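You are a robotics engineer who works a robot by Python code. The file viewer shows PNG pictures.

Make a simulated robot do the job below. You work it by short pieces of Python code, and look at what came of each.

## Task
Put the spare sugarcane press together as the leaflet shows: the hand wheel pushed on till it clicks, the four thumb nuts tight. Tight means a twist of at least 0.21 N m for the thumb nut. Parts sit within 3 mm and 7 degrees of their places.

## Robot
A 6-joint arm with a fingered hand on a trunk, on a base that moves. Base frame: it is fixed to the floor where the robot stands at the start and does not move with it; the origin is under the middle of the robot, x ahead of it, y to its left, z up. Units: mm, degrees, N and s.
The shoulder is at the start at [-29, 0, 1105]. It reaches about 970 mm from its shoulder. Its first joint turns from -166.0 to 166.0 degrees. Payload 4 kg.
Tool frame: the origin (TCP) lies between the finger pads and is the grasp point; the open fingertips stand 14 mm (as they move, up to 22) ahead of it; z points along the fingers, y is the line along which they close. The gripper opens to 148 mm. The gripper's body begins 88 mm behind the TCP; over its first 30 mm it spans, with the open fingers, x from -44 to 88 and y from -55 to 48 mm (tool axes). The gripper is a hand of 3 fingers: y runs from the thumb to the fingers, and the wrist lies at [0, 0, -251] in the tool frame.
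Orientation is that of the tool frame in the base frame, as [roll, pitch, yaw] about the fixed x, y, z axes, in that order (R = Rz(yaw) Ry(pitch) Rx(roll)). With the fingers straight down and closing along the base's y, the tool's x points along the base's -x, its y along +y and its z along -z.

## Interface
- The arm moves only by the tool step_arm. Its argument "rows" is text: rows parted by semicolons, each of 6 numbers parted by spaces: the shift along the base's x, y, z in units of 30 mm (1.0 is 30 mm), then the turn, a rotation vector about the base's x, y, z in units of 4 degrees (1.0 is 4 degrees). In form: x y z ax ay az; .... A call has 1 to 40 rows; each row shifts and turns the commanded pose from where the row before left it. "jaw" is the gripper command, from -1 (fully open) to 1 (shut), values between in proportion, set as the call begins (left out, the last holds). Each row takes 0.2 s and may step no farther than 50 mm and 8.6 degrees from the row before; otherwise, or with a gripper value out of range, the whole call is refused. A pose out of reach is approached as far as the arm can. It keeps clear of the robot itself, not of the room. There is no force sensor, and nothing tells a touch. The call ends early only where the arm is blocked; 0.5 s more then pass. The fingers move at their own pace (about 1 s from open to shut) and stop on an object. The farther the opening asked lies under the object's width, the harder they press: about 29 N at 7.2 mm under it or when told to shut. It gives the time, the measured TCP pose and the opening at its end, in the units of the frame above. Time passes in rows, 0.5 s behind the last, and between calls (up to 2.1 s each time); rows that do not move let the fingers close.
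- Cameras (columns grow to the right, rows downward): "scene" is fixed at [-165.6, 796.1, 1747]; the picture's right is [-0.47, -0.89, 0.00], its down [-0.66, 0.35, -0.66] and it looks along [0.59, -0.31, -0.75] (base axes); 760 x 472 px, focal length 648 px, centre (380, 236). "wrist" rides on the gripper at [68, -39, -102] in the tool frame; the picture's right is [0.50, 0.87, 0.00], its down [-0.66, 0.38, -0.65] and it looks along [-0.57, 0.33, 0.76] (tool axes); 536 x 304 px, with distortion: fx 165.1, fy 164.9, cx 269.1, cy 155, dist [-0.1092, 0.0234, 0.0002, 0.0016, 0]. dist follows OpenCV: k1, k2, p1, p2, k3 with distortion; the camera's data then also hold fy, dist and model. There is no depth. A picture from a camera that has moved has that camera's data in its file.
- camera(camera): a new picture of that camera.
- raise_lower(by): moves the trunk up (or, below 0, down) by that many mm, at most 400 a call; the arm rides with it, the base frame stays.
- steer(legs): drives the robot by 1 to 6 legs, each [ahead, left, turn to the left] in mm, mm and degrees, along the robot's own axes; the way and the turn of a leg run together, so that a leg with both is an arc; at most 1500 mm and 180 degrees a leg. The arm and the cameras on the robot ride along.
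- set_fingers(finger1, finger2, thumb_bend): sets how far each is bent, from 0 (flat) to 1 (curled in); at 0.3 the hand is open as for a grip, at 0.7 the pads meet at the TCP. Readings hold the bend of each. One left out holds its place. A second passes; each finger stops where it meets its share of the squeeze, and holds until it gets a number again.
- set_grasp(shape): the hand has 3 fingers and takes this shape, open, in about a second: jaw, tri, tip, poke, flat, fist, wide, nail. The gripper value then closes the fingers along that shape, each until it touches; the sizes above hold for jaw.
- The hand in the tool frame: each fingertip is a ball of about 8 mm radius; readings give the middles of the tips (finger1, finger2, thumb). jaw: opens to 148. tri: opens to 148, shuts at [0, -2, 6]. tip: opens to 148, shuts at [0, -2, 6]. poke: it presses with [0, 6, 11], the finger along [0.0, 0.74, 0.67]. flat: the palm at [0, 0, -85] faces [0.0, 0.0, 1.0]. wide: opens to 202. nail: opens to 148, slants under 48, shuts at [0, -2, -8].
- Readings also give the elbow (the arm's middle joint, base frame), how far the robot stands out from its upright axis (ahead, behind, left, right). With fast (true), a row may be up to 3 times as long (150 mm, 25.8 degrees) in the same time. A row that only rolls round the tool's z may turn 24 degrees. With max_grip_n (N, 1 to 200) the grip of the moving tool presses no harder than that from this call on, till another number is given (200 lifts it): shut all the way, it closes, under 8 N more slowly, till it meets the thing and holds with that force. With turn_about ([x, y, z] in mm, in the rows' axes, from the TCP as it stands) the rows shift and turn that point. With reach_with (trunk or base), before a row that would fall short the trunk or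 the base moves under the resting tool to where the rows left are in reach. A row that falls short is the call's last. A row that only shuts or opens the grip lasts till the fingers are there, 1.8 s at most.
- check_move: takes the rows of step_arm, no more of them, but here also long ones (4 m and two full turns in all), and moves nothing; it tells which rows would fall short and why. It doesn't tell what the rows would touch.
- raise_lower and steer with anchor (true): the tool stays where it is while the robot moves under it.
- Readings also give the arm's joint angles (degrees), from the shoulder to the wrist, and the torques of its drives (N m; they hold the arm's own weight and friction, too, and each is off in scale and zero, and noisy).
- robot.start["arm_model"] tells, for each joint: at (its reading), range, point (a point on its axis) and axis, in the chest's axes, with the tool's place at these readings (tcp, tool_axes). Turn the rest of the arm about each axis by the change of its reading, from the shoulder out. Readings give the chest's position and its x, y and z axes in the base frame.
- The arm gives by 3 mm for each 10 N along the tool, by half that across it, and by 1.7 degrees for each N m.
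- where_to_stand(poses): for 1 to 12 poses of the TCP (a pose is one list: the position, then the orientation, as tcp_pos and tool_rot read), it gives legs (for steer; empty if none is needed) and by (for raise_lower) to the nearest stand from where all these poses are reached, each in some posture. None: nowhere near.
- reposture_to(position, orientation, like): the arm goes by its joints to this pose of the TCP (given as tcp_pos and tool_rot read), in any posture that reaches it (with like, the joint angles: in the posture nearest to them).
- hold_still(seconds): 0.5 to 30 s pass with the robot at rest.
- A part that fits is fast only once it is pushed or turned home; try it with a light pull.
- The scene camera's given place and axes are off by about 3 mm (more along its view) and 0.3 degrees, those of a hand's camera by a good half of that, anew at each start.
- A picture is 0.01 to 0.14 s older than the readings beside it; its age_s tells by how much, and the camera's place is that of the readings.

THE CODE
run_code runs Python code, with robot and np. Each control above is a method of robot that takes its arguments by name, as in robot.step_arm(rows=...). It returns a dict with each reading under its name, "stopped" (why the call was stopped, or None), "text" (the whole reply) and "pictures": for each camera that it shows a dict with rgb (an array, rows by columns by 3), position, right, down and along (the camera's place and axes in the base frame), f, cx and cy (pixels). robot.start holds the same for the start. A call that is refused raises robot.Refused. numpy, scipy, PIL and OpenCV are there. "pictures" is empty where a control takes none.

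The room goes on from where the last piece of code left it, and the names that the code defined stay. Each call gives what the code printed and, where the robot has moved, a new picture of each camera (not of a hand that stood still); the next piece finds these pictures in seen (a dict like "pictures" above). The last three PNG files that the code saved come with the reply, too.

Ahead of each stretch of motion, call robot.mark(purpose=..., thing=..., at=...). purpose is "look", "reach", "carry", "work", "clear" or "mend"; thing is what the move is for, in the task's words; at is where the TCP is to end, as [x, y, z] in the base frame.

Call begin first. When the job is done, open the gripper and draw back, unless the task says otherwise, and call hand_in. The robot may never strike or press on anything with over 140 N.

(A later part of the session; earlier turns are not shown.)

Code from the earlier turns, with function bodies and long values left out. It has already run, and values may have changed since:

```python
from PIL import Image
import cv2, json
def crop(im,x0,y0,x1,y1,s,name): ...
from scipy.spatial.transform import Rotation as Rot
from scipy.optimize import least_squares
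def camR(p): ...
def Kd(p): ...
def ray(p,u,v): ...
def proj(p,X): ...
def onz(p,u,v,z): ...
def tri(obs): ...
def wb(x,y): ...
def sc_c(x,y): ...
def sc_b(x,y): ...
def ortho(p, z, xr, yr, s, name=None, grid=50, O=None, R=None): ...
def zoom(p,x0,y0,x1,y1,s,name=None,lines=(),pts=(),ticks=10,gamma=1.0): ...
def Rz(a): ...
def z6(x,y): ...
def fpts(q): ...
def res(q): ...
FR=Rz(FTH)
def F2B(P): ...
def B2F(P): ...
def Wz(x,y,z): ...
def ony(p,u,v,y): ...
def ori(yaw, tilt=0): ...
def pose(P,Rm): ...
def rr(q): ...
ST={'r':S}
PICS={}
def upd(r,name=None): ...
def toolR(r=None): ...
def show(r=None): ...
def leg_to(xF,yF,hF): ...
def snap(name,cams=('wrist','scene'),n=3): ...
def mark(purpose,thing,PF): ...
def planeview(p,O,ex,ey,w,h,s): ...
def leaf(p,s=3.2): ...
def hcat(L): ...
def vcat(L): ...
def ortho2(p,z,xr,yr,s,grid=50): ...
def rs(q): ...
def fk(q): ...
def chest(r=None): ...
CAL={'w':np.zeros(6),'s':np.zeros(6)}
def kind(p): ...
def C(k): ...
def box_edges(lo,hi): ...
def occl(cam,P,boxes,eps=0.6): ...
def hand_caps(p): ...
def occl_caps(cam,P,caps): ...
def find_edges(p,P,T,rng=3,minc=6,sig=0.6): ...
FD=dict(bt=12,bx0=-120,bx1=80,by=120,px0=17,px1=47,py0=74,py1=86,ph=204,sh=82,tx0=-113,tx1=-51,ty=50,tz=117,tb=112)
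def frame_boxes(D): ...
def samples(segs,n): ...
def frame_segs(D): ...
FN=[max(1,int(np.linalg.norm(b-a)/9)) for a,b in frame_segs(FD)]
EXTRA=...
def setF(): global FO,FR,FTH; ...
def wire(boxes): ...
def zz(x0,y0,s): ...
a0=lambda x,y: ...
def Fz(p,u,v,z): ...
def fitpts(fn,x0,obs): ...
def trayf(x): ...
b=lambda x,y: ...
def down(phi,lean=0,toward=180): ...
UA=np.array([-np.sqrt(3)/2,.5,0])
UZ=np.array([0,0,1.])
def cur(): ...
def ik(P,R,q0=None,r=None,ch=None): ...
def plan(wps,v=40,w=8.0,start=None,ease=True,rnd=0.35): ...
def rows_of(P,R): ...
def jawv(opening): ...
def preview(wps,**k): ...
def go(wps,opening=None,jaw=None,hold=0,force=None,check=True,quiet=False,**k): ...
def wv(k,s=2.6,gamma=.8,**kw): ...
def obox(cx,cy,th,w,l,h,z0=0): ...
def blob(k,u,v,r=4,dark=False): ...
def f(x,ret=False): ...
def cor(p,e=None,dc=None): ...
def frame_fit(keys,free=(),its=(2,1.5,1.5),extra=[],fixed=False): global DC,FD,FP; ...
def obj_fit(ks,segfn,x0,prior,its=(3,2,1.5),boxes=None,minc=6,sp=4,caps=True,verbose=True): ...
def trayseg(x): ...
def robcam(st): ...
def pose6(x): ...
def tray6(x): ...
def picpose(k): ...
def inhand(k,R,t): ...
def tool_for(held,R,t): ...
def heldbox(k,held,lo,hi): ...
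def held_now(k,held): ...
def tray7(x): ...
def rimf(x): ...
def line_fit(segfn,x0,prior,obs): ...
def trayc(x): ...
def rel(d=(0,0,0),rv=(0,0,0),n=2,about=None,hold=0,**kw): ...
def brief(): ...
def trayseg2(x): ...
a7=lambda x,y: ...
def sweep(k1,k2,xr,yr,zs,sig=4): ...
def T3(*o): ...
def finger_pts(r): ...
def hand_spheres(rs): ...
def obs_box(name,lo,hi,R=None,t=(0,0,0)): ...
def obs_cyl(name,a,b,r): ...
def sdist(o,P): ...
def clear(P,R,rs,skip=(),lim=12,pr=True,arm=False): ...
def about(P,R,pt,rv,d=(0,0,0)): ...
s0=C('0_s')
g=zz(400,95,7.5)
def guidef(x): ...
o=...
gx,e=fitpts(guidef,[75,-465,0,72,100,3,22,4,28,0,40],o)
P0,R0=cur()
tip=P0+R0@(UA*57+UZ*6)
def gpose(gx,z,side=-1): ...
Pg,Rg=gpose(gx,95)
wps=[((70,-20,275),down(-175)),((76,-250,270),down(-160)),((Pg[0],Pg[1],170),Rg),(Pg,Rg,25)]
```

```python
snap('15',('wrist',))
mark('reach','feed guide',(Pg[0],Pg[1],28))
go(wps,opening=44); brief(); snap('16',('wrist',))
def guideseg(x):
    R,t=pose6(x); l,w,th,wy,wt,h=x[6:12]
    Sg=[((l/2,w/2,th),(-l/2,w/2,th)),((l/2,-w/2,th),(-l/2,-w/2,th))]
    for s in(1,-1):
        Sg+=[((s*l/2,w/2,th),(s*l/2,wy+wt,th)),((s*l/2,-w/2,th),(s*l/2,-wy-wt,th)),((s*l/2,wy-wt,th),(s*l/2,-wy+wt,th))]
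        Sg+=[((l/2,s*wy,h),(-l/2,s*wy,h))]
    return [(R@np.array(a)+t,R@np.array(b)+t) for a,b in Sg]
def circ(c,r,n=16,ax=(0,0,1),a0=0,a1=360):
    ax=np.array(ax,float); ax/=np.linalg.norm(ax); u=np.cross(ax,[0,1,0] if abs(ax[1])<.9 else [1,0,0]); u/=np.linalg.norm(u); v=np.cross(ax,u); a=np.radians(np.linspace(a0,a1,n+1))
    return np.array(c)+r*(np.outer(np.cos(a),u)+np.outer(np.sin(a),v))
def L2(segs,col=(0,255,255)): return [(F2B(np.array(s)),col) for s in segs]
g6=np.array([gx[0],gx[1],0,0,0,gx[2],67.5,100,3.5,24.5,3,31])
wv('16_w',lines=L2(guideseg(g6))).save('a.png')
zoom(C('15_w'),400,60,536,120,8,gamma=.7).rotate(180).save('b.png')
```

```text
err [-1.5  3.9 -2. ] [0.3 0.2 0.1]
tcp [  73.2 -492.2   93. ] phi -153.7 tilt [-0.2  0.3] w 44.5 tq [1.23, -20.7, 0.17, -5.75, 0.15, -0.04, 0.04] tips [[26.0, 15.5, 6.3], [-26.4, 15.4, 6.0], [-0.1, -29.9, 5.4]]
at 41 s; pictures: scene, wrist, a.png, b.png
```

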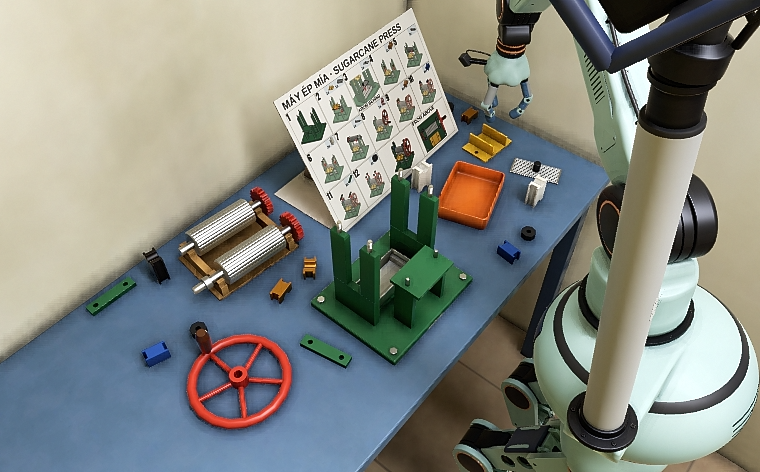

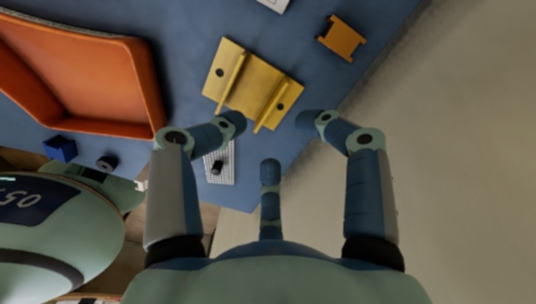

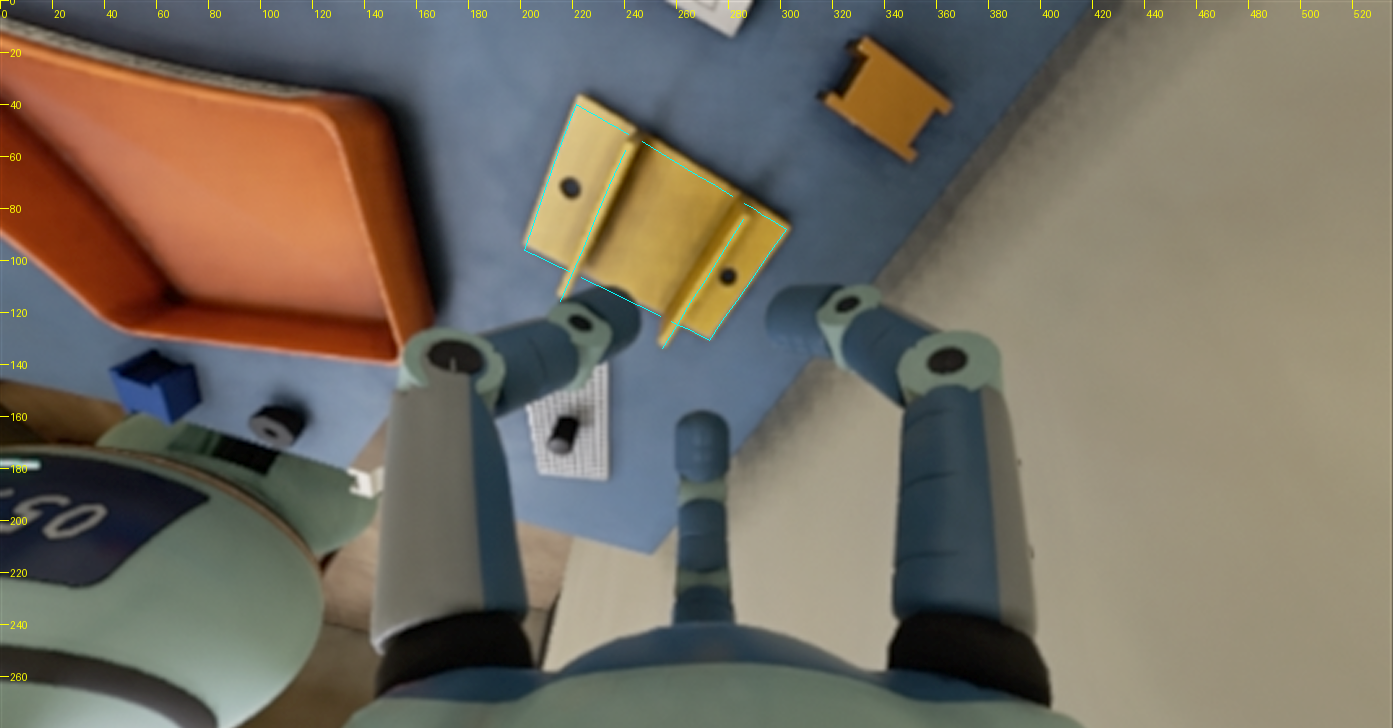

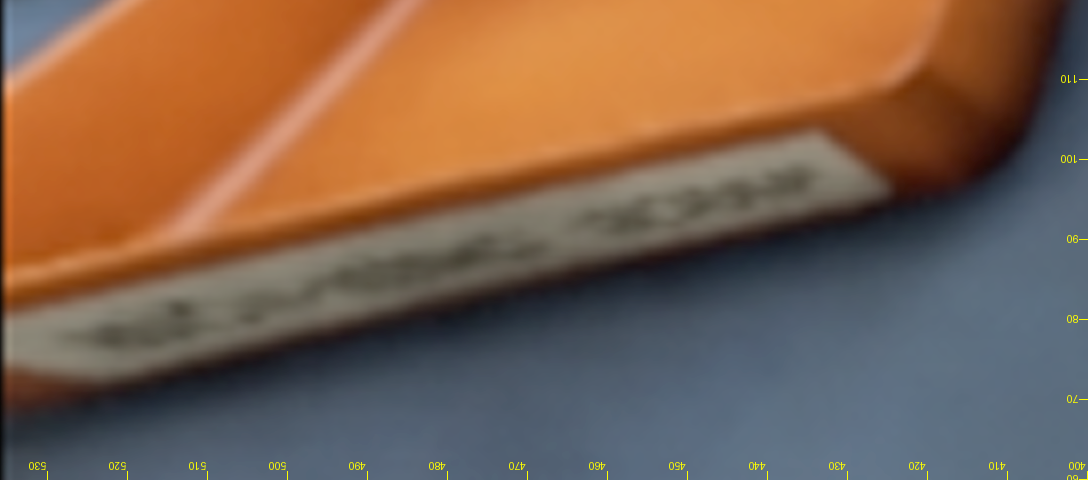

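```python
import re
def guideseg2(x):
    R,t=pose6(x); l,w,th,wy,wt,h,hy,hr=x[6:14]
    Sg=[((l/2,w/2,th),(-l/2,w/2,th)),((l/2,-w/2,th),(-l/2,-w/2,th))]
    for s in(1,-1):
        Sg+=[((s*l/2,w/2,th),(s*l/2,wy+wt,th)),((s*l/2,-w/2,th),(s*l/2,-wy-wt,th)),((s*l/2,wy-wt,th),(s*l/2,-wy+wt,th))]
        c=circ((0,s*hy,th),hr,10); Sg+=list(zip(c[:-1],c[1:]))
    return [(R@np.array(a)+t,R@np.array(b)+t) for a,b in Sg]
def guidebox(x):
    R,t=pose6(x); l,w,th,wy,wt,h=x[6:12]; return [([((-l/2,s*wy-2,0),(l/2,s*wy+2,h)) for s in(1,-1)],R,t)]
g6=obj_fit(['16_w','0_s','1_w'],guideseg2,np.r_[g6,39.5,4.5],[5,5,.5,.2,.2,3,2,2,1,.01,.01,.01,2,1],its=(4,3,2,1.5),boxes=guidebox,sp=2.5)
print(T3(('16_w',216.5,113),('0_s',*g(699,385))),T3(('16_w',255.5,132),('0_s',*g(800,311))))
def cmd_pose():
    t=robot.check_move(rows='0 0 0 0 0 0')['text']; A=np.array(json.loads(t[t.index('[['):t.rindex(']]')+2]))
    return B2F(A.mean(0)-toolR()@np.mean(ST['r']['fingertips'],0))
print('cmd',cmd_pose(),'meas',cur()[0])
Pg,Rg=gpose([g6[0],g6[1],g6[5]],29)
go([((Pg[0],Pg[1],60),Rg),(Pg,Rg)],v=20); brief(); print('cmd',cmd_pose())
upd(robot.step_arm(rows='0 0 0 0 0 0',jaw=1,max_grip_n=15)); brief(); snap('17',('wrist',))
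wv('17_w',lines=L2(guideseg2(g6))).save('a.png')
```

```text
fit [  78.48 -467.93   -0.09    0.28   -0.24   -4.71   69.58  101.81    3.13   24.5     3.     31.     40.11    4.5 ] [(140, 0.1), (90, 0.37), (94, 1.06)]
(array([  47.1, -441.6,   29.9]), array([ 0.2,  0.6, -0.3,  0.1])) (array([  42.6, -491. ,   28.9]), array([ 0.2,  0.5, -0.3,  0.1]))
cmd [  74.4 -495.3   93.8] meas [  73.2 -492.2   93. ]
err [ 0.1 -4.6 -1.2] [-0.3  0.2 -0.2]
tcp [  76.3 -500.4   27.8] phi -155.0 tilt [-0.2 -0.3] w 44.5 tq [1.8, -22.06, 0.17, -5.25, 0.2, -0.01, -0.02] tips [[26.0, 15.5, 6.3], [-26.4, 15.4, 6.0], [-0.1, -29.9, 5.4]]
cmd [  77.3 -498.7   29.8]
tcp [  76.3 -500.4   28. ] phi -155.0 tilt [-0.1 -0.3] w 5.7 tq [1.55, -21.86, 0.16, -5.68, 0.06, -0.02, 0.07] tips [[6.2, 1.4, 6.2], [-5.0, 1.4, 5.3], [0.2, -12.7, 4.8]]
at 45 s; pictures: scene, wrist, a.png
```

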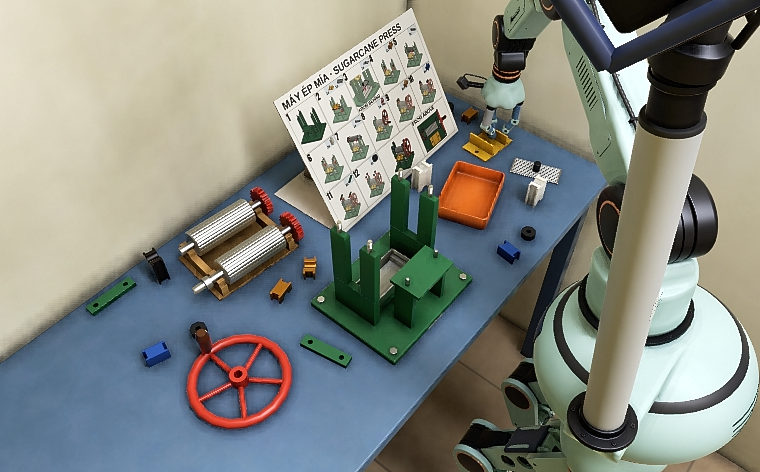

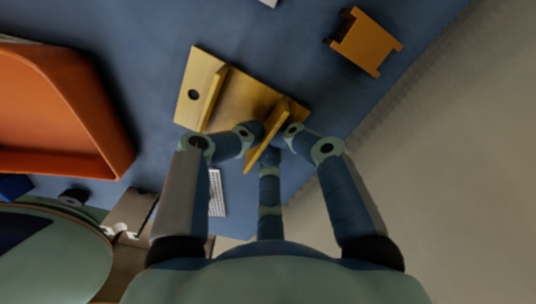

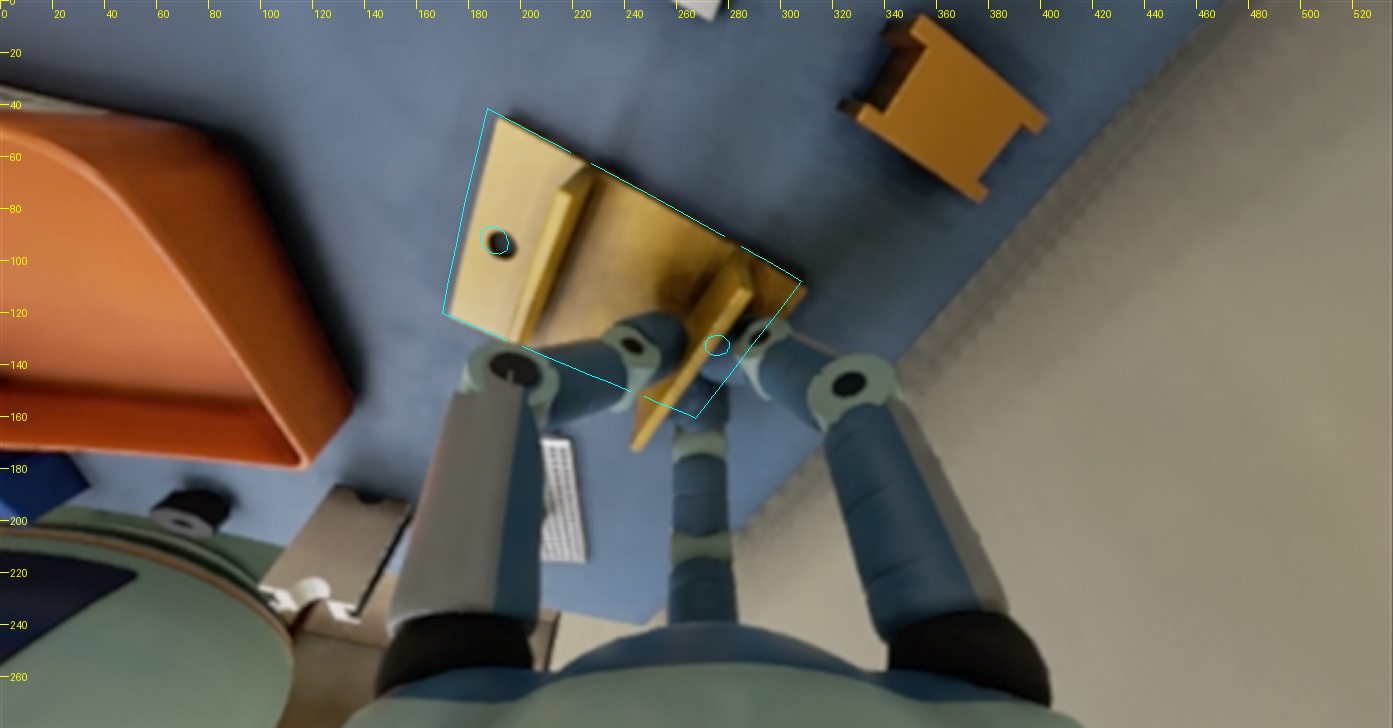

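```python
w26=lambda x,y:(x/2.6,y/2.6)
for a_,b_ in [((864,37),(921,14)),((952,105),(1049,121)),((912,163),(978,203)),((824,97),(856,116))]:
    print(T3(('16_w',*w26(*a_)),('17_w',*w26(*b_))),Fz(C('16_w'),*w26(*a_),20),Fz(C('17_w'),*w26(*b_),20))
g7=obj_fit(['17_w'],guideseg2,g6,[5,5,.3,.3,.3,3]+[.01]*8,its=(4,3,2,1.5),boxes=guidebox,sp=2.5)
held=inhand('17_w',*pose6(g7))
mark('carry','feed guide',(-81,-28,146))
Pt,Rt=tool_for(held,np.eye(3),(-81,0,150)); print(Pt)
P0,R0=cur()
wps=[(P0+[0,0,50],R0,18),((20,-400,170),R0),((-130,-200,205),Rt),((-125,-50,200),Rt),(Pt,Rt,20)]
clear(*plan(wps),12,arm=True,lim=30); preview(wps)
go(wps[:1],v=15); brief(); snap('18',('wrist',))
g8=obj_fit(['18_w'],guideseg2,np.r_[held_now('18_w',held),g6[6:]],[5,5,5,5,5,5]+[.01]*8,its=(6,4,3,2,1.5),boxes=guidebox,sp=2.5)
wv('18_w',lines=L2(guideseg2(g8))).save('a.png')
```

```text
(array([ 176.5, -502.2,   22.3]), array([ 0.1,  1. , -0. , -1.7])) [ 177.4 -502.3   20. ] [ 176.5 -503.5   20. ]
(array([ 175.2, -540.1,   26. ]), array([-0.4,  0.9,  0.8, -1.4])) [ 176.9 -542.8   20. ] [ 175.9 -544.6   20. ]
(array([ 154.2, -542.9,   20.9]), array([-0.4,  0.5,  0.6, -0.7])) [ 154.7 -543.3   20. ] [ 153.7 -543.5   20. ]
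(array([ 154.5, -495. ,   43.5]), array([-0.7,  1.1,  1.2, -1.9])) [ 156.6 -500.8   20. ] [ 154.7 -502.8   20. ]
fit [  77.55 -470.52   -0.02    0.25   -0.48   -5.12   69.58  101.81    3.13   24.5     3.     31.     40.11    4.5 ] [(93, 0.11)]
[-79.4 -29.8 178.2]
clear: [('table', 12.5, 'thd', 0), ('postRF', 16.6, 'f1p', 21), ('studRF', 20.4, 'f1p', 22)]
22 rows; qmin [-18.1 -10.9   0.   83.2  -5.9  30.8  48.8] qmax [ 40.7  50.3   0.  149.2   8.2  43.3 113.1] end [-18.1   1.4   0.  140.4  -5.9  30.8 113.1] err 0.0
err [0.7 1.2 2.5] [-0.  -0.1 -0. ]
tcp [  77.  -499.2   80.5] phi -155.0 tilt [-0.  -0.3] w 5.8 tq [1.57, -20.74, 0.08, -6.16, 0.05, 0.15, 0.08] tips [[5.7, 2.4, 5.4], [-5.0, 1.4, 5.3], [0.2, -12.7, 4.8]]
fit [  78.23 -470.22   49.75    0.65   -1.24   -5.6    69.58  101.81    3.13   24.5     3.     31.     40.11    4.5 ] [(90, 0.09)]
at 46 s; pictures: scene, wrist, a.png
```

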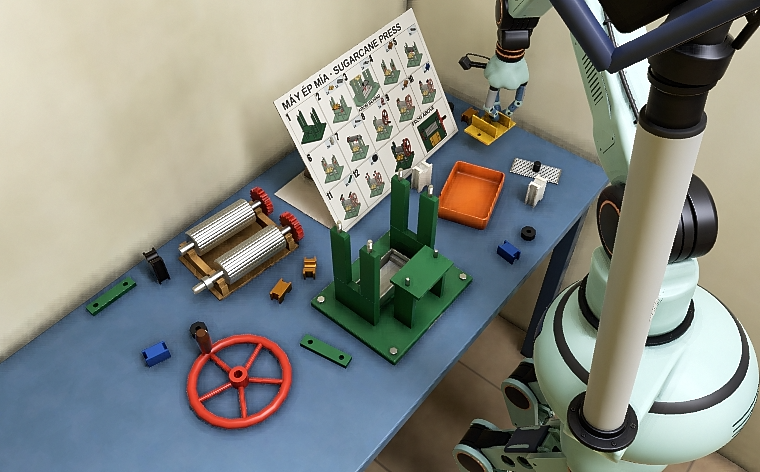

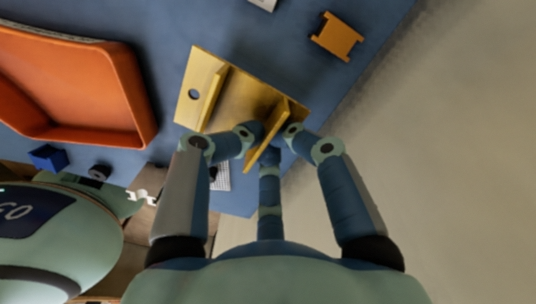

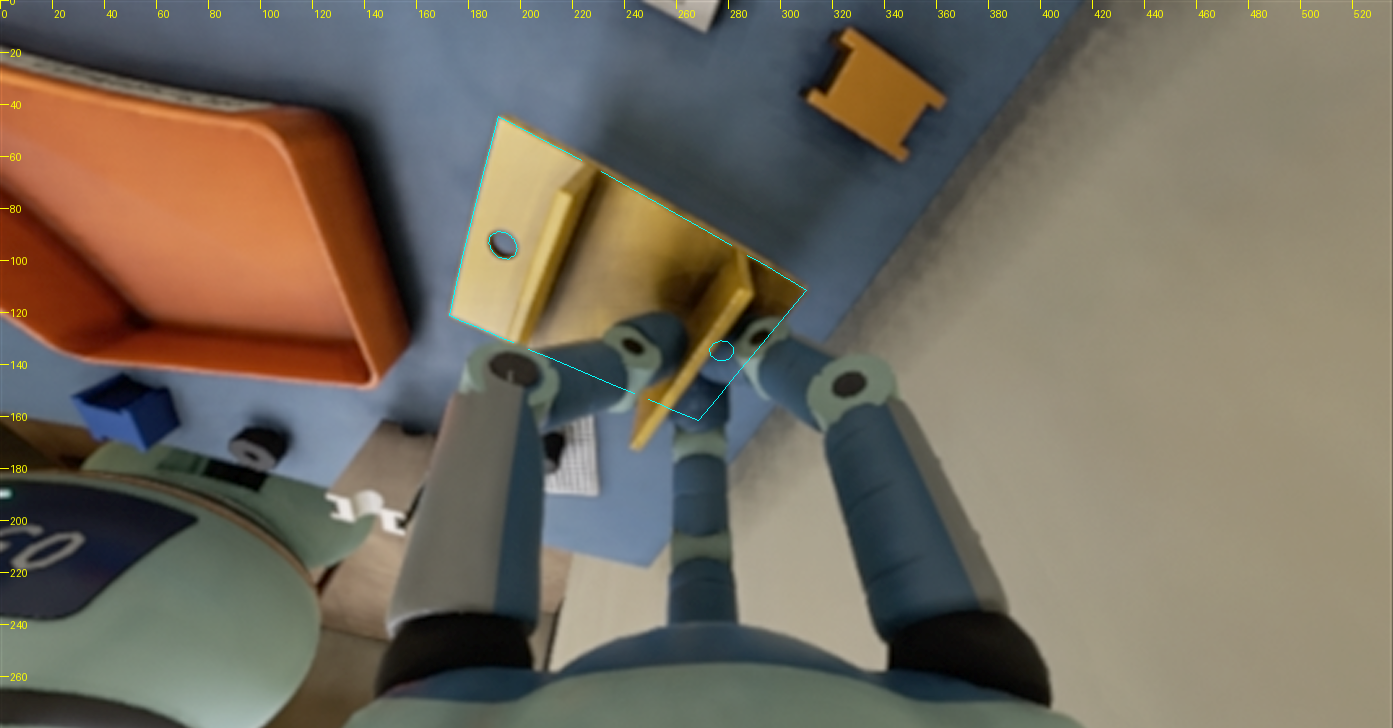

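```python
CM={'P':F2B(cmd_pose()),'R':toolR()}; LOG=[]
def step(rows,**kw):
    r=upd(robot.step_arm(rows='; '.join(rows),**kw))
    for row in rows:
        a=np.array(row.split(),float); CM['P']=CM['P']+a[:3]*30; CM['R']=Rot.from_rotvec(np.radians(a[3:]*4)).as_matrix()@CM['R']
    if r['stopped']: print('STOPPED',r['text']); sync()
    return r
def sync(): CM['P']=F2B(cmd_pose()); CM['R']=toolR()
def cmd(): return B2F(CM['P']),FR.T@CM['R']
def go(wps,opening=None,jaw=None,hold=0,force=None,check=True,start=None,**k):
    P,R=plan(wps,start=start or cmd(),**k); rows=rows_of(P,R)+['0 0 0 0 0 0']*hold
    if check:
        t=robot.check_move(rows='; '.join(rows[:40]))['text']
        if 'would fall short' in t: raise Exception(t)
    kw={}
    if opening is not None: kw['jaw']=jawv(opening)
    if jaw is not None: kw['jaw']=jaw
    if force is not None: kw['max_grip_n']=force
    for i in range(0,len(rows),40):
        r=step(rows[i:i+40],**kw); kw={}
        if r['stopped']: break
    return r
def rel(d=(0,0,0),rv=(0,0,0),n=2,pt=None,hold=0,**kw):
    P0,R0=cmd(); pt=P0 if pt is None else np.array(pt,float); Q=[about(P0,R0,pt,np.array(rv)*s,np.array(d)*s) for s in np.linspace(0,1,n+1)]
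    return step(rows_of([q[0] for q in Q],[q[1] for q in Q])+['0 0 0 0 0 0']*hold,**kw)
def brief():
    r=ST['r']; P,R=cur(); Pc,Rc=cmd(); print('t',r['t'],'tcp',P,'-cmd',P-Pc,np.degrees(Rot.from_matrix(R@Rc.T).as_rotvec()),'phi %.1f'%np.degrees(np.arctan2(*(R@UA)[[1,0]])),'tilt',np.degrees((R@UZ)[:2]).round(1),'w',r['grip_width'],'\n  tq',r['joint torques'],'tips',r['fingertips'])
_snap=snap
def snap(name,cams=('wrist','scene'),n=3):
    _snap(name,cams,n)
    if 'wrist' in cams: PICS[name+'_w']['cmd']=(CM['P'].copy(),CM['R'].copy())
CAMR=np.array([[.5,.866,0],[-.655,.378,-.654],[-.566,.327,.757]])
def picpose(k):
    """tool pose as the corrected camera implies it"""
    p=PICS[k]; Rt=Rot.from_euler('xyz',p['rot'],degrees=True).as_matrix(); c0=cor(p,CAL['w']); c1=C(k)
    M=camR(c1).T@camR(c0); return B2F(c1['position']+M@(p['tcp']-c0['position'])),FR.T@M@Rt
def loc(k,its=(4,3,2,1.5),occ=None,extra_segs=None):
    """refine one wrist picture's pose against the frame"""
    p=PICS[k]
    if occ is not None: p['occ']=occ
    e=p.get('e',np.zeros(6)).copy(); Pf,T=samples(frame_segs(FD),[n*2 for n in FN]); P=F2B(Pf)
    for rng in its:
        c=cor(p,CAL['w']+e); uv,n,ok,b=find_edges(c,P,T@FR.T,rng)
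        ok&=~occl(B2F(c['position']),Pf,frame_boxes(FD)+EXTRA+p.get('occ',[])+FIXOCC); ok&=~occl_caps(c['position'],P,hand_caps(c)); w=np.minimum(b[ok]/20,1)
        def f(e):
            o=((proj(cor(p,CAL['w']+e),P[ok])-uv[ok])*n[ok]).sum(1)*w/.4; return np.r_[np.sign(o)*np.sqrt(np.log1p(o*o))*.5,e/[1,1,1,.2,.2,.2]]
        e=least_squares(f,e,x_scale='jac',max_nfev=20).x
    p['e']=e; res=((proj(C(k),P[ok])-uv[ok])*n[ok]).sum(1); Pv,Rv=picpose(k)
    print('loc',k,int(ok.sum()),round(float(np.median(np.abs(res))),2),'tcp',Pv,'-meas',Pv-B2F(p['tcp']),'-cmd',Pv-B2F(p['cmd'][0]) if 'cmd' in p else '','rot-meas',np.degrees(Rot.from_matrix(Rv@(FR.T@Rot.from_euler('xyz',p['rot'],degrees=True).as_matrix()).T).as_rotvec()))
FIXOCC=[((-30,-58,12),(29,58,43))]
loc('15_w')
print('pins',T3(('15_w',*blob('15_w',239.5,215,3)),('1_w',333,86),('0_s',*z6(643,711))),T3(('15_w',*blob('15_w',296.5,215,3)),('1_w',302.5,64.2),('0_s',*z6(814,543))))
held=inhand('17_w',*pose6(np.r_[g7[:3],0,0,g7[5]]))
Pt,Rt=tool_for(held,np.eye(3),(-81,0,142))
wps=[((20,-380,170),R0),((-100,-170,205),Rt),((-100,-50,200),Rt),(Pt,Rt,16)]
clear(*plan(wps),12,arm=True,lim=30); preview(wps)
go(wps); brief(); snap('19')
loc('19_w',occ=[heldbox('19_w',held,(-36,-52,0),(36,52,32))])
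wv('19_w',lines=wire(frame_boxes(FD))+L2(guideseg2(np.r_[held_now('19_w',held),g6[6:]]))+L2([circ((-81,s*40,z),4) for s in(1,-1) for z in(118,133)],(255,255,0))).save('a.png')
```

```text
loc 15_w 426 0.37 tcp [ 53.4  -1.9 125. ] -meas [ 1.3  0.2 -0.5] -cmd  rot-meas [ 0.  -0.1  0.1]
pins (array([-79. ,  36.2, 128.3]), array([-3.9,  1.9, -2.5, -1. ,  0.6,  0.4])) (array([-78.5, -41.9, 126.6]), array([-1.8,  2.1, -2.5, -0.4, -0.5,  1.3]))
clear: [('postRF', 13.5, 'f1p', 16), ('studRF', 18.8, 'f1p', 16)]
18 rows; qmin [-18.   -7.2   0.   84.3  -6.1  28.5  49.3] qmax [ 40.8  44.7   0.  145.1   7.7  44.5 113.2] end [-18.    2.4   0.  141.2  -6.1  28.5 113.2] err 0.0
t 50.5 tcp [-80.  -29.  170.9] -cmd [-0.3  0.9  0.9] [ 0.1 -0.  -0.2] phi -150.1 tilt [-0.1 -0.2] w 5.8 
  tq [-0.47, -9.56, 0.17, -4.4, 0.2, -0.08, 0.0] tips [[5.0, 0.3, 6.6], [-5.0, 1.4, 5.3], [0.2, -12.7, 4.8]]
loc 19_w 317 0.28 tcp [-80.9 -28.3 169.6] -meas [-0.9  0.7 -1.4] -cmd [-1.3  1.6 -0.5] rot-meas [ 0.1  0.1 -0. ]
at 50 s; pictures: scene, wrist, a.png
```

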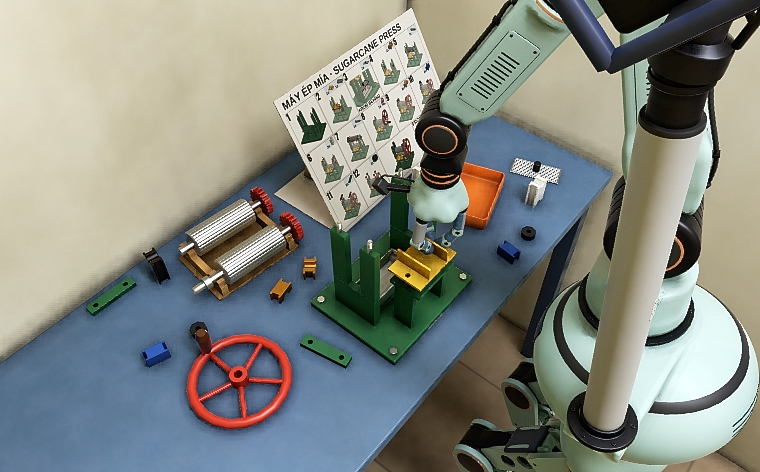

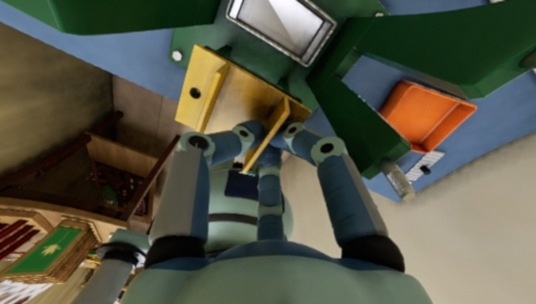

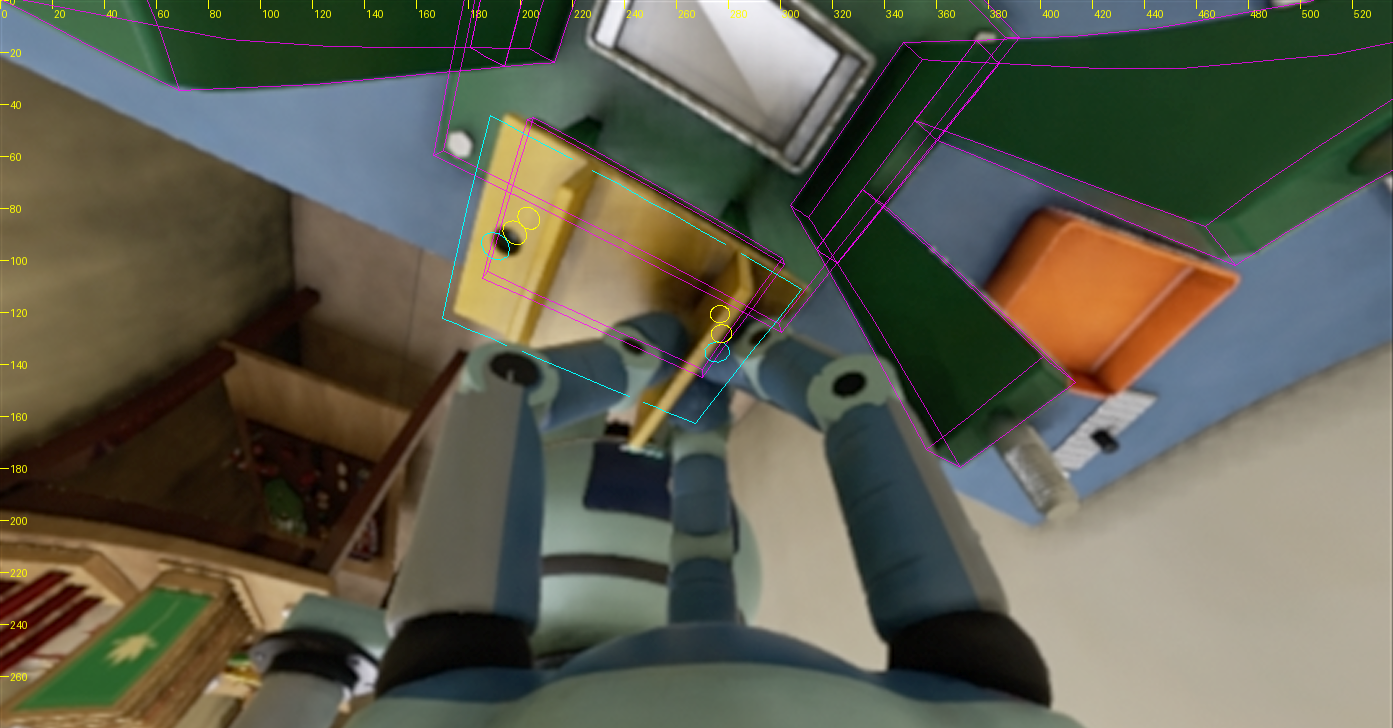

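```python
r=robot.camera(camera='wrist'); print(r['text'][:600]); print([k for k in r])
with np.printoptions(precision=2):
  for k,p in PICS.items():
    if k[-1]=='w':
        Rt=Rot.from_euler('xyz',p['rot'],degrees=True).as_matrix(); print(k,Rt.T@(p['position']-p['tcp']),np.degrees(Rot.from_matrix(Rt.T@camR(p).T).as_rotvec()),p['age_s'])
```

```text
taken
['stopped', 'text', 'taken', 'pictures']
0_w [  66.47  -38.06 -102.43] [-37.03 -21.29  57.41] 0.039
1_w [  66.92  -39.22 -103.27] [-36.93 -21.45  57.39] 0.052
2_w [  67.04  -39.08 -101.9 ] [-37.   -21.29  57.32] 0.047
3_w [  66.77  -36.9  -103.41] [-36.85 -21.39  57.52] 0.027
4_w [  67.63  -38.88 -102.15] [-36.99 -21.43  57.22] 0.035
5_w [  66.88  -38.71 -103.57] [-37.02 -21.29  57.32] 0.03
6_w [  67.38  -38.05 -103.68] [-37.03 -21.24  57.34] 0.037
8_w [  67.57  -40.   -103.34] [-36.96 -21.47  57.33] 0.03
9_w [  68.21  -41.23 -102.23] [-36.87 -21.39  57.47] 0.039
10_w [  66.16  -39.61 -101.53] [-36.8  -21.3   57.37] 0.044
11_w [  67.28  -39.56 -103.29] [-37.14 -21.34  57.36] 0.031
12_w [  68.51  -40.63 -102.63] [-36.94 -21.49  57.33] 0.052
13_w [  68.27  -38.62 -101.96] [-37.   -21.37  57.4 ] 0.024
14_w [  68.31  -38.94 -100.61] [-37.06 -21.46  57.27] 0.032
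15_w [  67.35  -39.88 -100.89] [-37.04 -21.27  57.21] 0.023
16_w [  70.34  -38.8  -103.64] [-36.91 -21.31  57.44] 0.04
17_w [  68.14  -39.56 -104.63] [-36.84 -21.31  57.31] 0.037
18_w [  68.62  -38.85 -102.1 ] [-36.93 -21.42  57.3 ] 0.041
19_w [  68.9   -38.12 -103.75] [-36.92 -21.24  57.37] 0.038
at 50 s; pictures: none, as the robot has not moved
```

```python
MT=np.array([67.9,-39.1,-102.4]); MR=Rot.from_rotvec(np.radians([-36.96,-21.36,57.35])).as_matrix()
def picpose(k):
    p=PICS[k]; c1=C(k); e=CAL['w']; Rc=(Rot.from_rotvec(np.radians(e[3:6])).as_matrix().T@camR(c1)); pos=c1['position']-Rc.T@e[:3]
    Rt=Rc.T@MR.T; return B2F(pos-Rt@MT),FR.T@Rt
def loc(k,its=(4,3,2,1.5),occ=None,pr=True):
    p=PICS[k]
    if occ is not None: p['occ']=occ
    e=p.get('e',np.zeros(6)).copy(); Pf,T=samples(frame_segs(FD),[n*2 for n in FN]); P=F2B(Pf)
    for rng in its:
        c=cor(p,CAL['w']+e); uv,n,ok,b=find_edges(c,P,T@FR.T,rng)
        ok&=~occl(B2F(c['position']),Pf,frame_boxes(FD)+EXTRA+p.get('occ',[])+FIXOCC); ok&=~occl_caps(c['position'],P,hand_caps(c)); w=np.minimum(b[ok]/20,1)
        def f(e):
            o=((proj(cor(p,CAL['w']+e),P[ok])-uv[ok])*n[ok]).sum(1)*w/.4; return np.r_[np.sign(o)*np.sqrt(np.log1p(o*o))*.5,e/[.8,.8,.8,.15,.15,.15]]
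        e=least_squares(f,e,x_scale='jac',max_nfev=20).x
    p['e']=e; res=((proj(C(k),P[ok])-uv[ok])*n[ok]).sum(1); Pv,Rv=picpose(k)
    if pr: print('loc',k,int(ok.sum()),round(float(np.median(np.abs(res))),2),'e',e.round(2).tolist(),'tcp',Pv,'-meas',Pv-B2F(p['tcp']),'-cmd',Pv-B2F(p['cmd'][0]) if 'cmd' in p else '')
for k in('16_w','17_w','18_w'): print(k,picpose(k)[0],B2F(PICS[k]['tcp']))
loc('19_w'); loc('15_w')
frame_fit(['0_s','1_w','3_w','8_w','9_w','11_w','14_w','15_w','19_w'],free=['px0','px1','py0','py1','ph','sh','tx0','tx1','tz','ty'],its=(2,1.5,1.2))
hcat([zoom(C('15_w'),225,190,315,235,8,gamma=.6,lines=L2([circ((-81,s*40,z),4) for s in(1,-1) for z in(118,133)],(255,255,0))),zoom(C('1_w'),290,50,345,100,8,gamma=.7,lines=L2([circ((-81,s*40,z),4) for s in(1,-1) for z in(118,133)],(255,255,0)))]).save('a.png')
hcat([zoom(C('0_s'),395,240,445,295,10,gamma=.7,lines=L2([circ((-81,s*40,z),4) for s in(1,-1) for z in(118,133)],(255,255,0))),zoom(C('19_s'),380,230,465,305,10,gamma=.7)]).save('b.png')
```

```text
16_w [  75.7 -492.6   94.2] [  73.2 -492.2   93. ]
17_w [  76.7 -499.9   30.1] [  76.3 -500.4   28. ]
18_w [  77.6 -499.4   80.2] [  77.  -499.2   80.5]
loc 19_w 317 0.28 e [-0.78, -0.62, 1.29, 0.04, 0.14, 0.06] tcp [-79.7 -29.3 170.8] -meas [ 0.3 -0.3 -0.1] -cmd [-0.1  0.6  0.8]
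loc 15_w 427 0.38 e [-0.27, -1.04, -0.53, -0.09, -0.04, 0.05] tcp [ 53.1  -1.3 123.6] -meas [ 0.9  0.8 -2. ] -cmd 
rms [('0_s', 406, 0.14), ('1_w', 343, 0.31), ('3_w', 211, 0.32), ('8_w', 173, 0.24), ('9_w', 119, 0.14), ('11_w', 125, 0.12), ('14_w', 118, 0.18), ('15_w', 187, 0.33), ('19_w', 156, 0.32)]
FP [477.11 439.05 757.87  22.46] w [-0.56 -1.21 -1.72  0.   -0.03 -0.11] s [ 1.54  0.34 -3.12  0.2  -0.32 -0.02] [-0.4  -0.13  0.02] 
 {'bt': 12.0, 'bx0': -120.0, 'bx1': 80.0, 'by': 120.0, 'px0': 15.55, 'px1': 46.93, 'py0': 72.73, 'py1': 85.94, 'ph': 206.21, 'sh': 81.44, 'tx0': -112.79, 'tx1': -51.1, 'ty': 50.1, 'tz': 118.58, 'tb': 112.0}
[[-0.08 -0.06 -0.09 -0.13  0.05 -0.13]
 [ 0.17 -0.03 -0.02  0.03 -0.14 -0.07]
 [ 0.11 -0.1   0.    0.07 -0.05 -0.1 ]
 [ 0.32  0.26  0.19  0.   -0.14 -0.01]
 [-0.19  0.03 -0.07 -0.04  0.04 -0.  ]
 [-0.24  0.15 -0.19  0.02  0.09  0.08]
 [ 0.02 -0.34 -0.48 -0.08 -0.04  0.12]
 [-0.16  0.    0.53  0.13  0.18  0.05]]
at 50 s; pictures: a.png, b.png
```

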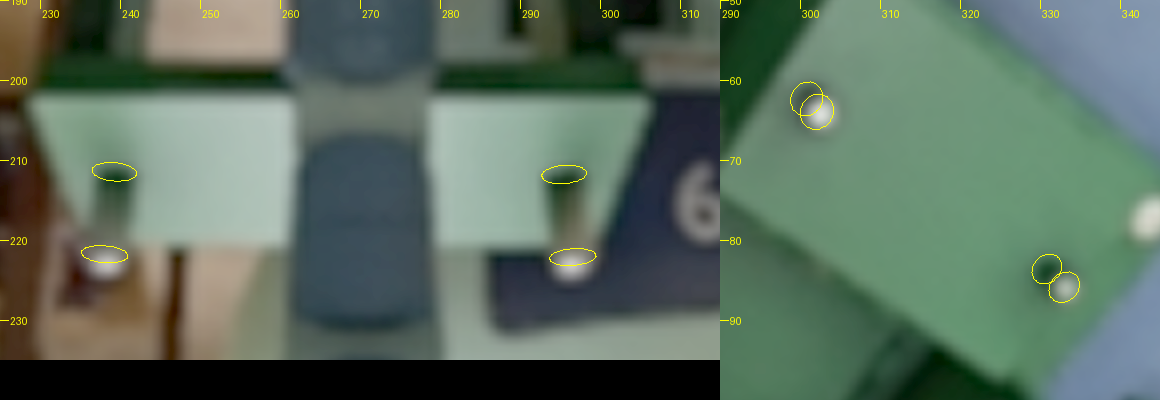

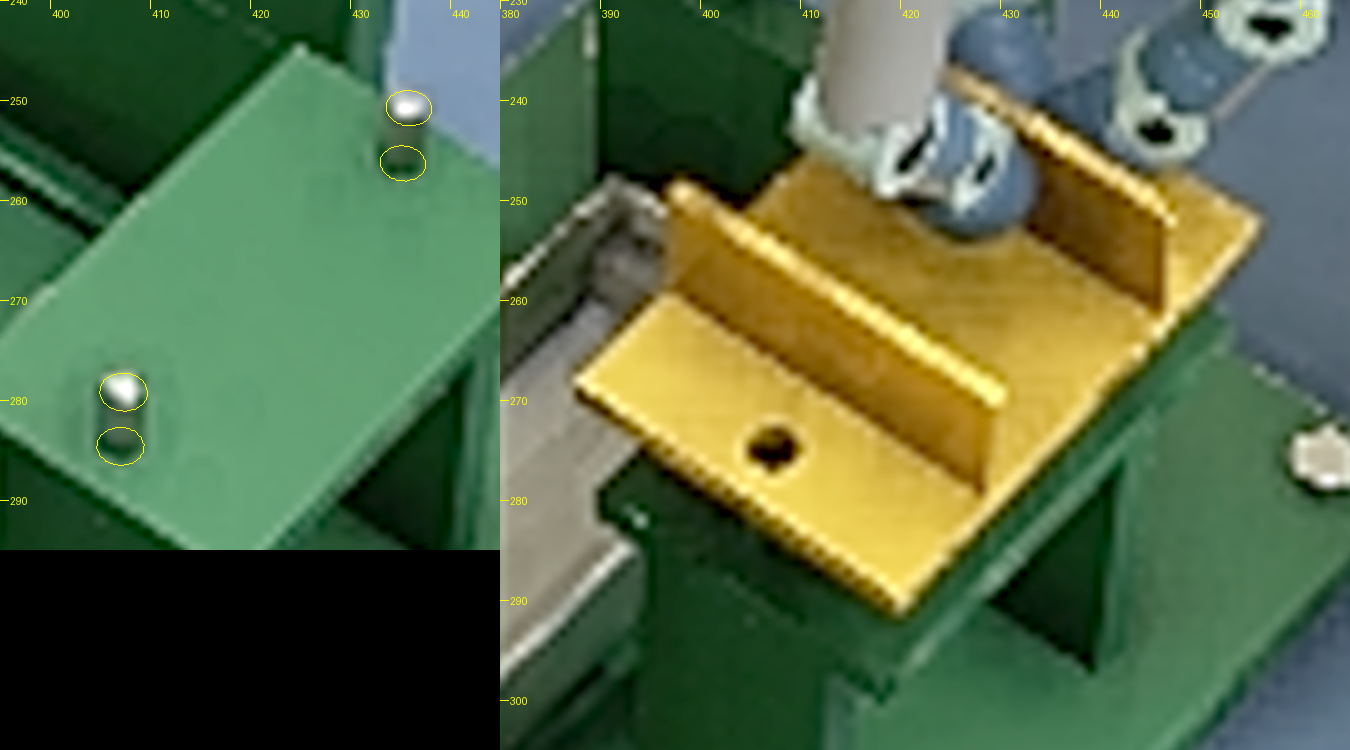

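```python
loc('19_w')
x=obj_fit(['19_w','19_s'],guideseg2,np.r_[-81,0,141,0,0,0,g6[6:]],[5,5,5,3,3,3,.5,.5,.3,.01,.01,.01,.3,.3],its=(4,3,2,1.5),boxes=guidebox,sp=2.5)
R,t=pose6(x); print([R@[0,s*x[12],0]+t for s in(1,-1)])
hcat([zoom(C('19_w'),160,30,320,180,4.5,gamma=.7,lines=L2(guideseg2(x)),ticks=20),zoom(C('19_s'),380,230,465,305,8,gamma=.7,lines=L2(guideseg2(x)))]).save('a.png')
```

```text
loc 19_w 325 0.28 e [-0.44, -0.31, 1.08, 0.08, 0.13, 0.02] tcp [-79.9 -29.6 170.5] -meas [ 0.3 -0.7  0.3] -cmd [-0.   0.2  1.2]
fit [-80.2   -0.89 140.54  -0.81  -0.27  -0.39  70.39 102.3    3.13  24.5    3.    31.    40.43   4.57] [(96, 0.19), (103, 0.19)]
[array([-79.9,  39.5, 140. ]), array([-80.5, -41.3, 141.1])]
at 50 s; pictures: a.png
```

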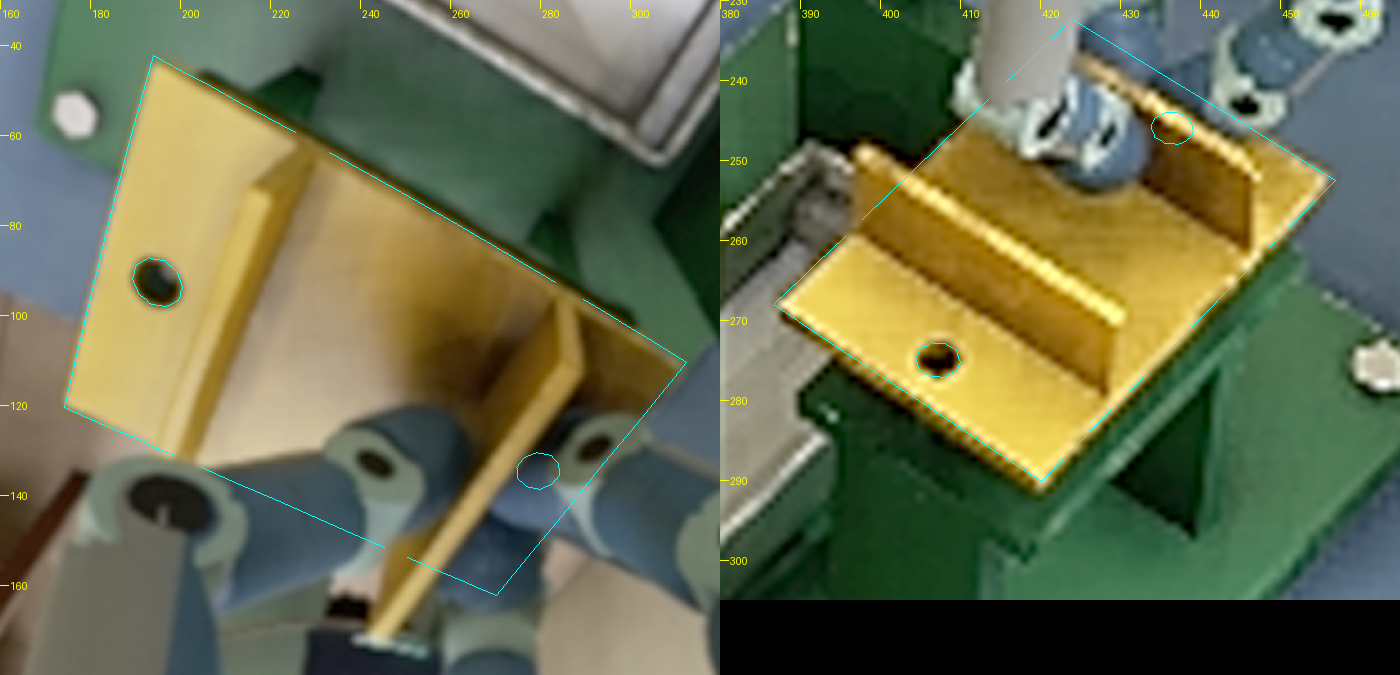

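```python
P0,R0=cmd(); Pa,Ra=about(P0,R0,x[:3],(0.5,0,0.4),(-1,0.8,-2.5))
go([(Pa,Ra,3),(Pa+[0,0,-8],Ra,4)],rnd=.1); brief()
if abs(ST['r']['joint torques'][1]+9.8)<1.8:
    rel((0,0,-10.5),n=3); brief()
snap('20')
hcat([zoom(C('20_w'),160,30,320,180,4,gamma=.7,ticks=20),zoom(C('20_s'),380,235,465,310,8,gamma=.7)]).save('a.png')
```

```text
t 51.8 tcp [-80.  -28.6 158.6] -cmd [0.7 0.6 0.1] [-0.1  0.   0.1] phi -149.4 tilt [-0.1  0.1] w 6.0 
  tq [-1.32, -9.75, 0.13, -4.53, 0.26, -0.29, 0.07] tips [[5.1, 2.0, 6.2], [-5.0, 1.4, 5.3], [-0.7, -11.9, 4.3]]
t 52.6 tcp [-79.5 -29.8 148.4] -cmd [ 1.2 -0.6  0.4] [-0.1  0.   0.1] phi -149.4 tilt [-0.1  0.1] w 6.0 
  tq [-1.03, -10.2, 0.21, -3.87, 0.31, -0.2, -0.01] tips [[5.1, 2.0, 6.2], [-5.0, 1.4, 5.3], [-0.7, -11.9, 4.3]]
at 53 s; pictures: scene, wrist, a.png
```

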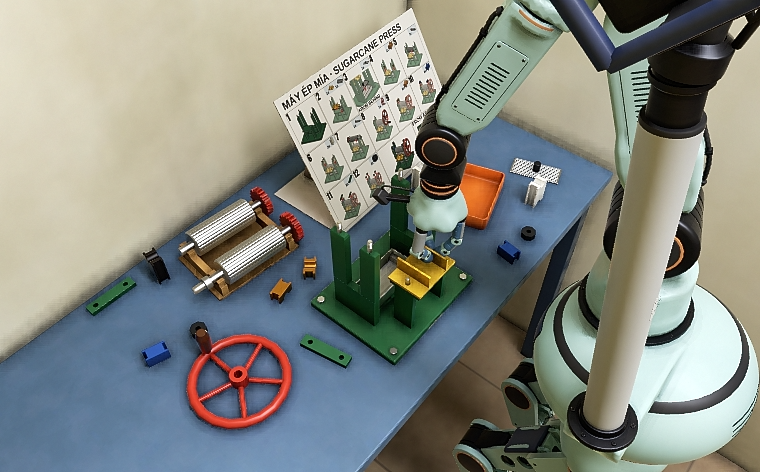

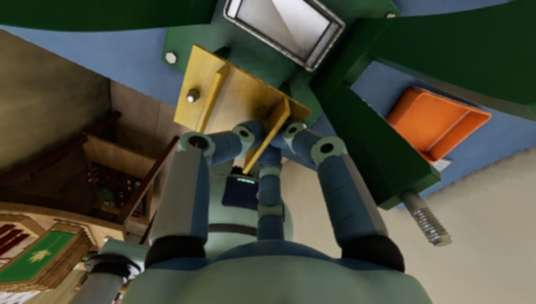

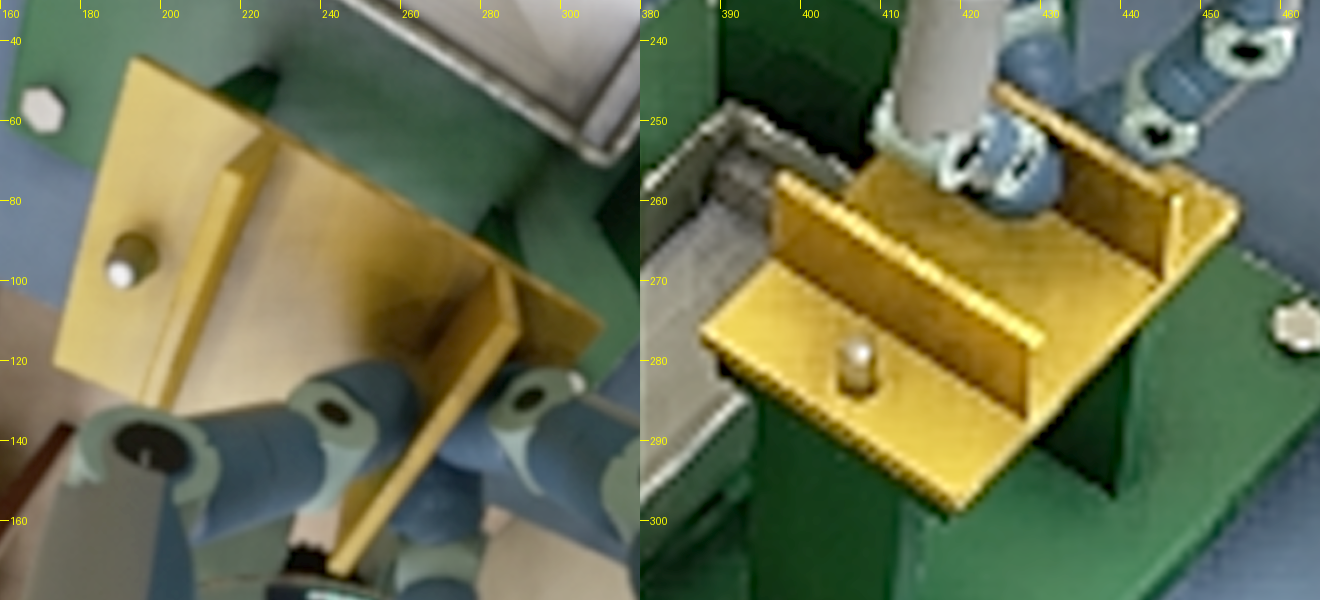

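```python
mark('clear','feed guide',(-100,-40,200))
step(['0 0 0 0 0 0'],jaw=jawv(32))
obs_box('guide',(-116.5,-51,118),(-46,51,122)); obs_box('gwL',(-116.5,22.5,118),(-46,26.5,150)); obs_box('gwR',(-116.5,-26.5,118),(-46,-22.5,150)); FIXOCC+=[((-116.5,-51,118.7),(-46,51,122)),((-116.5,22.5,118),(-46,26.5,150)),((-116.5,-26.5,118),(-46,-22.5,150))]
P0,R0=cmd()
Rs=down(-211.5)
wps=[(P0+[-3,0,40],R0,20),((-103,-50,215),down(-152)),((-100,-200,215),down(-180)),((-55,-440,170),Rs),((-54.5,-466,85),Rs,25)]
clear(*plan(wps,start=cmd()),24,arm=True,lim=25); preview(wps)
mark('reach','strainer',(-54.5,-466,22))
go(wps); brief(); snap('21')
def strseg(x):
    R,t=pose6(x); l,w,th=x[6:9]; P=np.array([[l/2,w/2,th],[-l/2,w/2,th],[-l/2,-w/2,th],[l/2,-w/2,th]])@R.T+t
    return [(P[i],P[(i+1)%4]) for i in range(4)]
sx=np.array([-55,-465.5,0,0,0,18.5,105,50,2])
wv('21_w',lines=L2(strseg(sx))).save('a.png')
```

```text
clear: [('gwR', 5.0, 'f1d', 1), ('postRF', 9.6, 'f1p', 0), ('guide', 10.4, 'f1d', 0), ('studRF', 11.3, 'f1p', 3), ('shelf', 14.5, 'f1d', 0), ('gwL', 17.9, 'thm', 0), ('legR', 20.4, 'f1d', 0)]
19 rows; qmin [-17.8  -9.7   0.  111.6  -6.   24.1  92.6] qmax [ 48.3  32.6   0.  144.6  12.6  38.4 112.4] end [ 48.3  32.6   0.  111.6  12.6  30.7  92.8] err 0.0
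t 58.0 tcp [ -53.7 -465.3   83.9] -cmd [ 0.8  0.7 -1.1] [-0.  -0.1  0.2] phi 148.7 tilt [ 0.1 -0. ] w 32.7 
  tq [1.59, -17.29, 0.21, -4.38, 0.18, -0.08, -0.01] tips [[21.1, 11.9, 6.2], [-21.0, 12.3, 5.6], [0.2, -23.6, 6.2]]
at 58 s; pictures: scene, wrist, a.png
```

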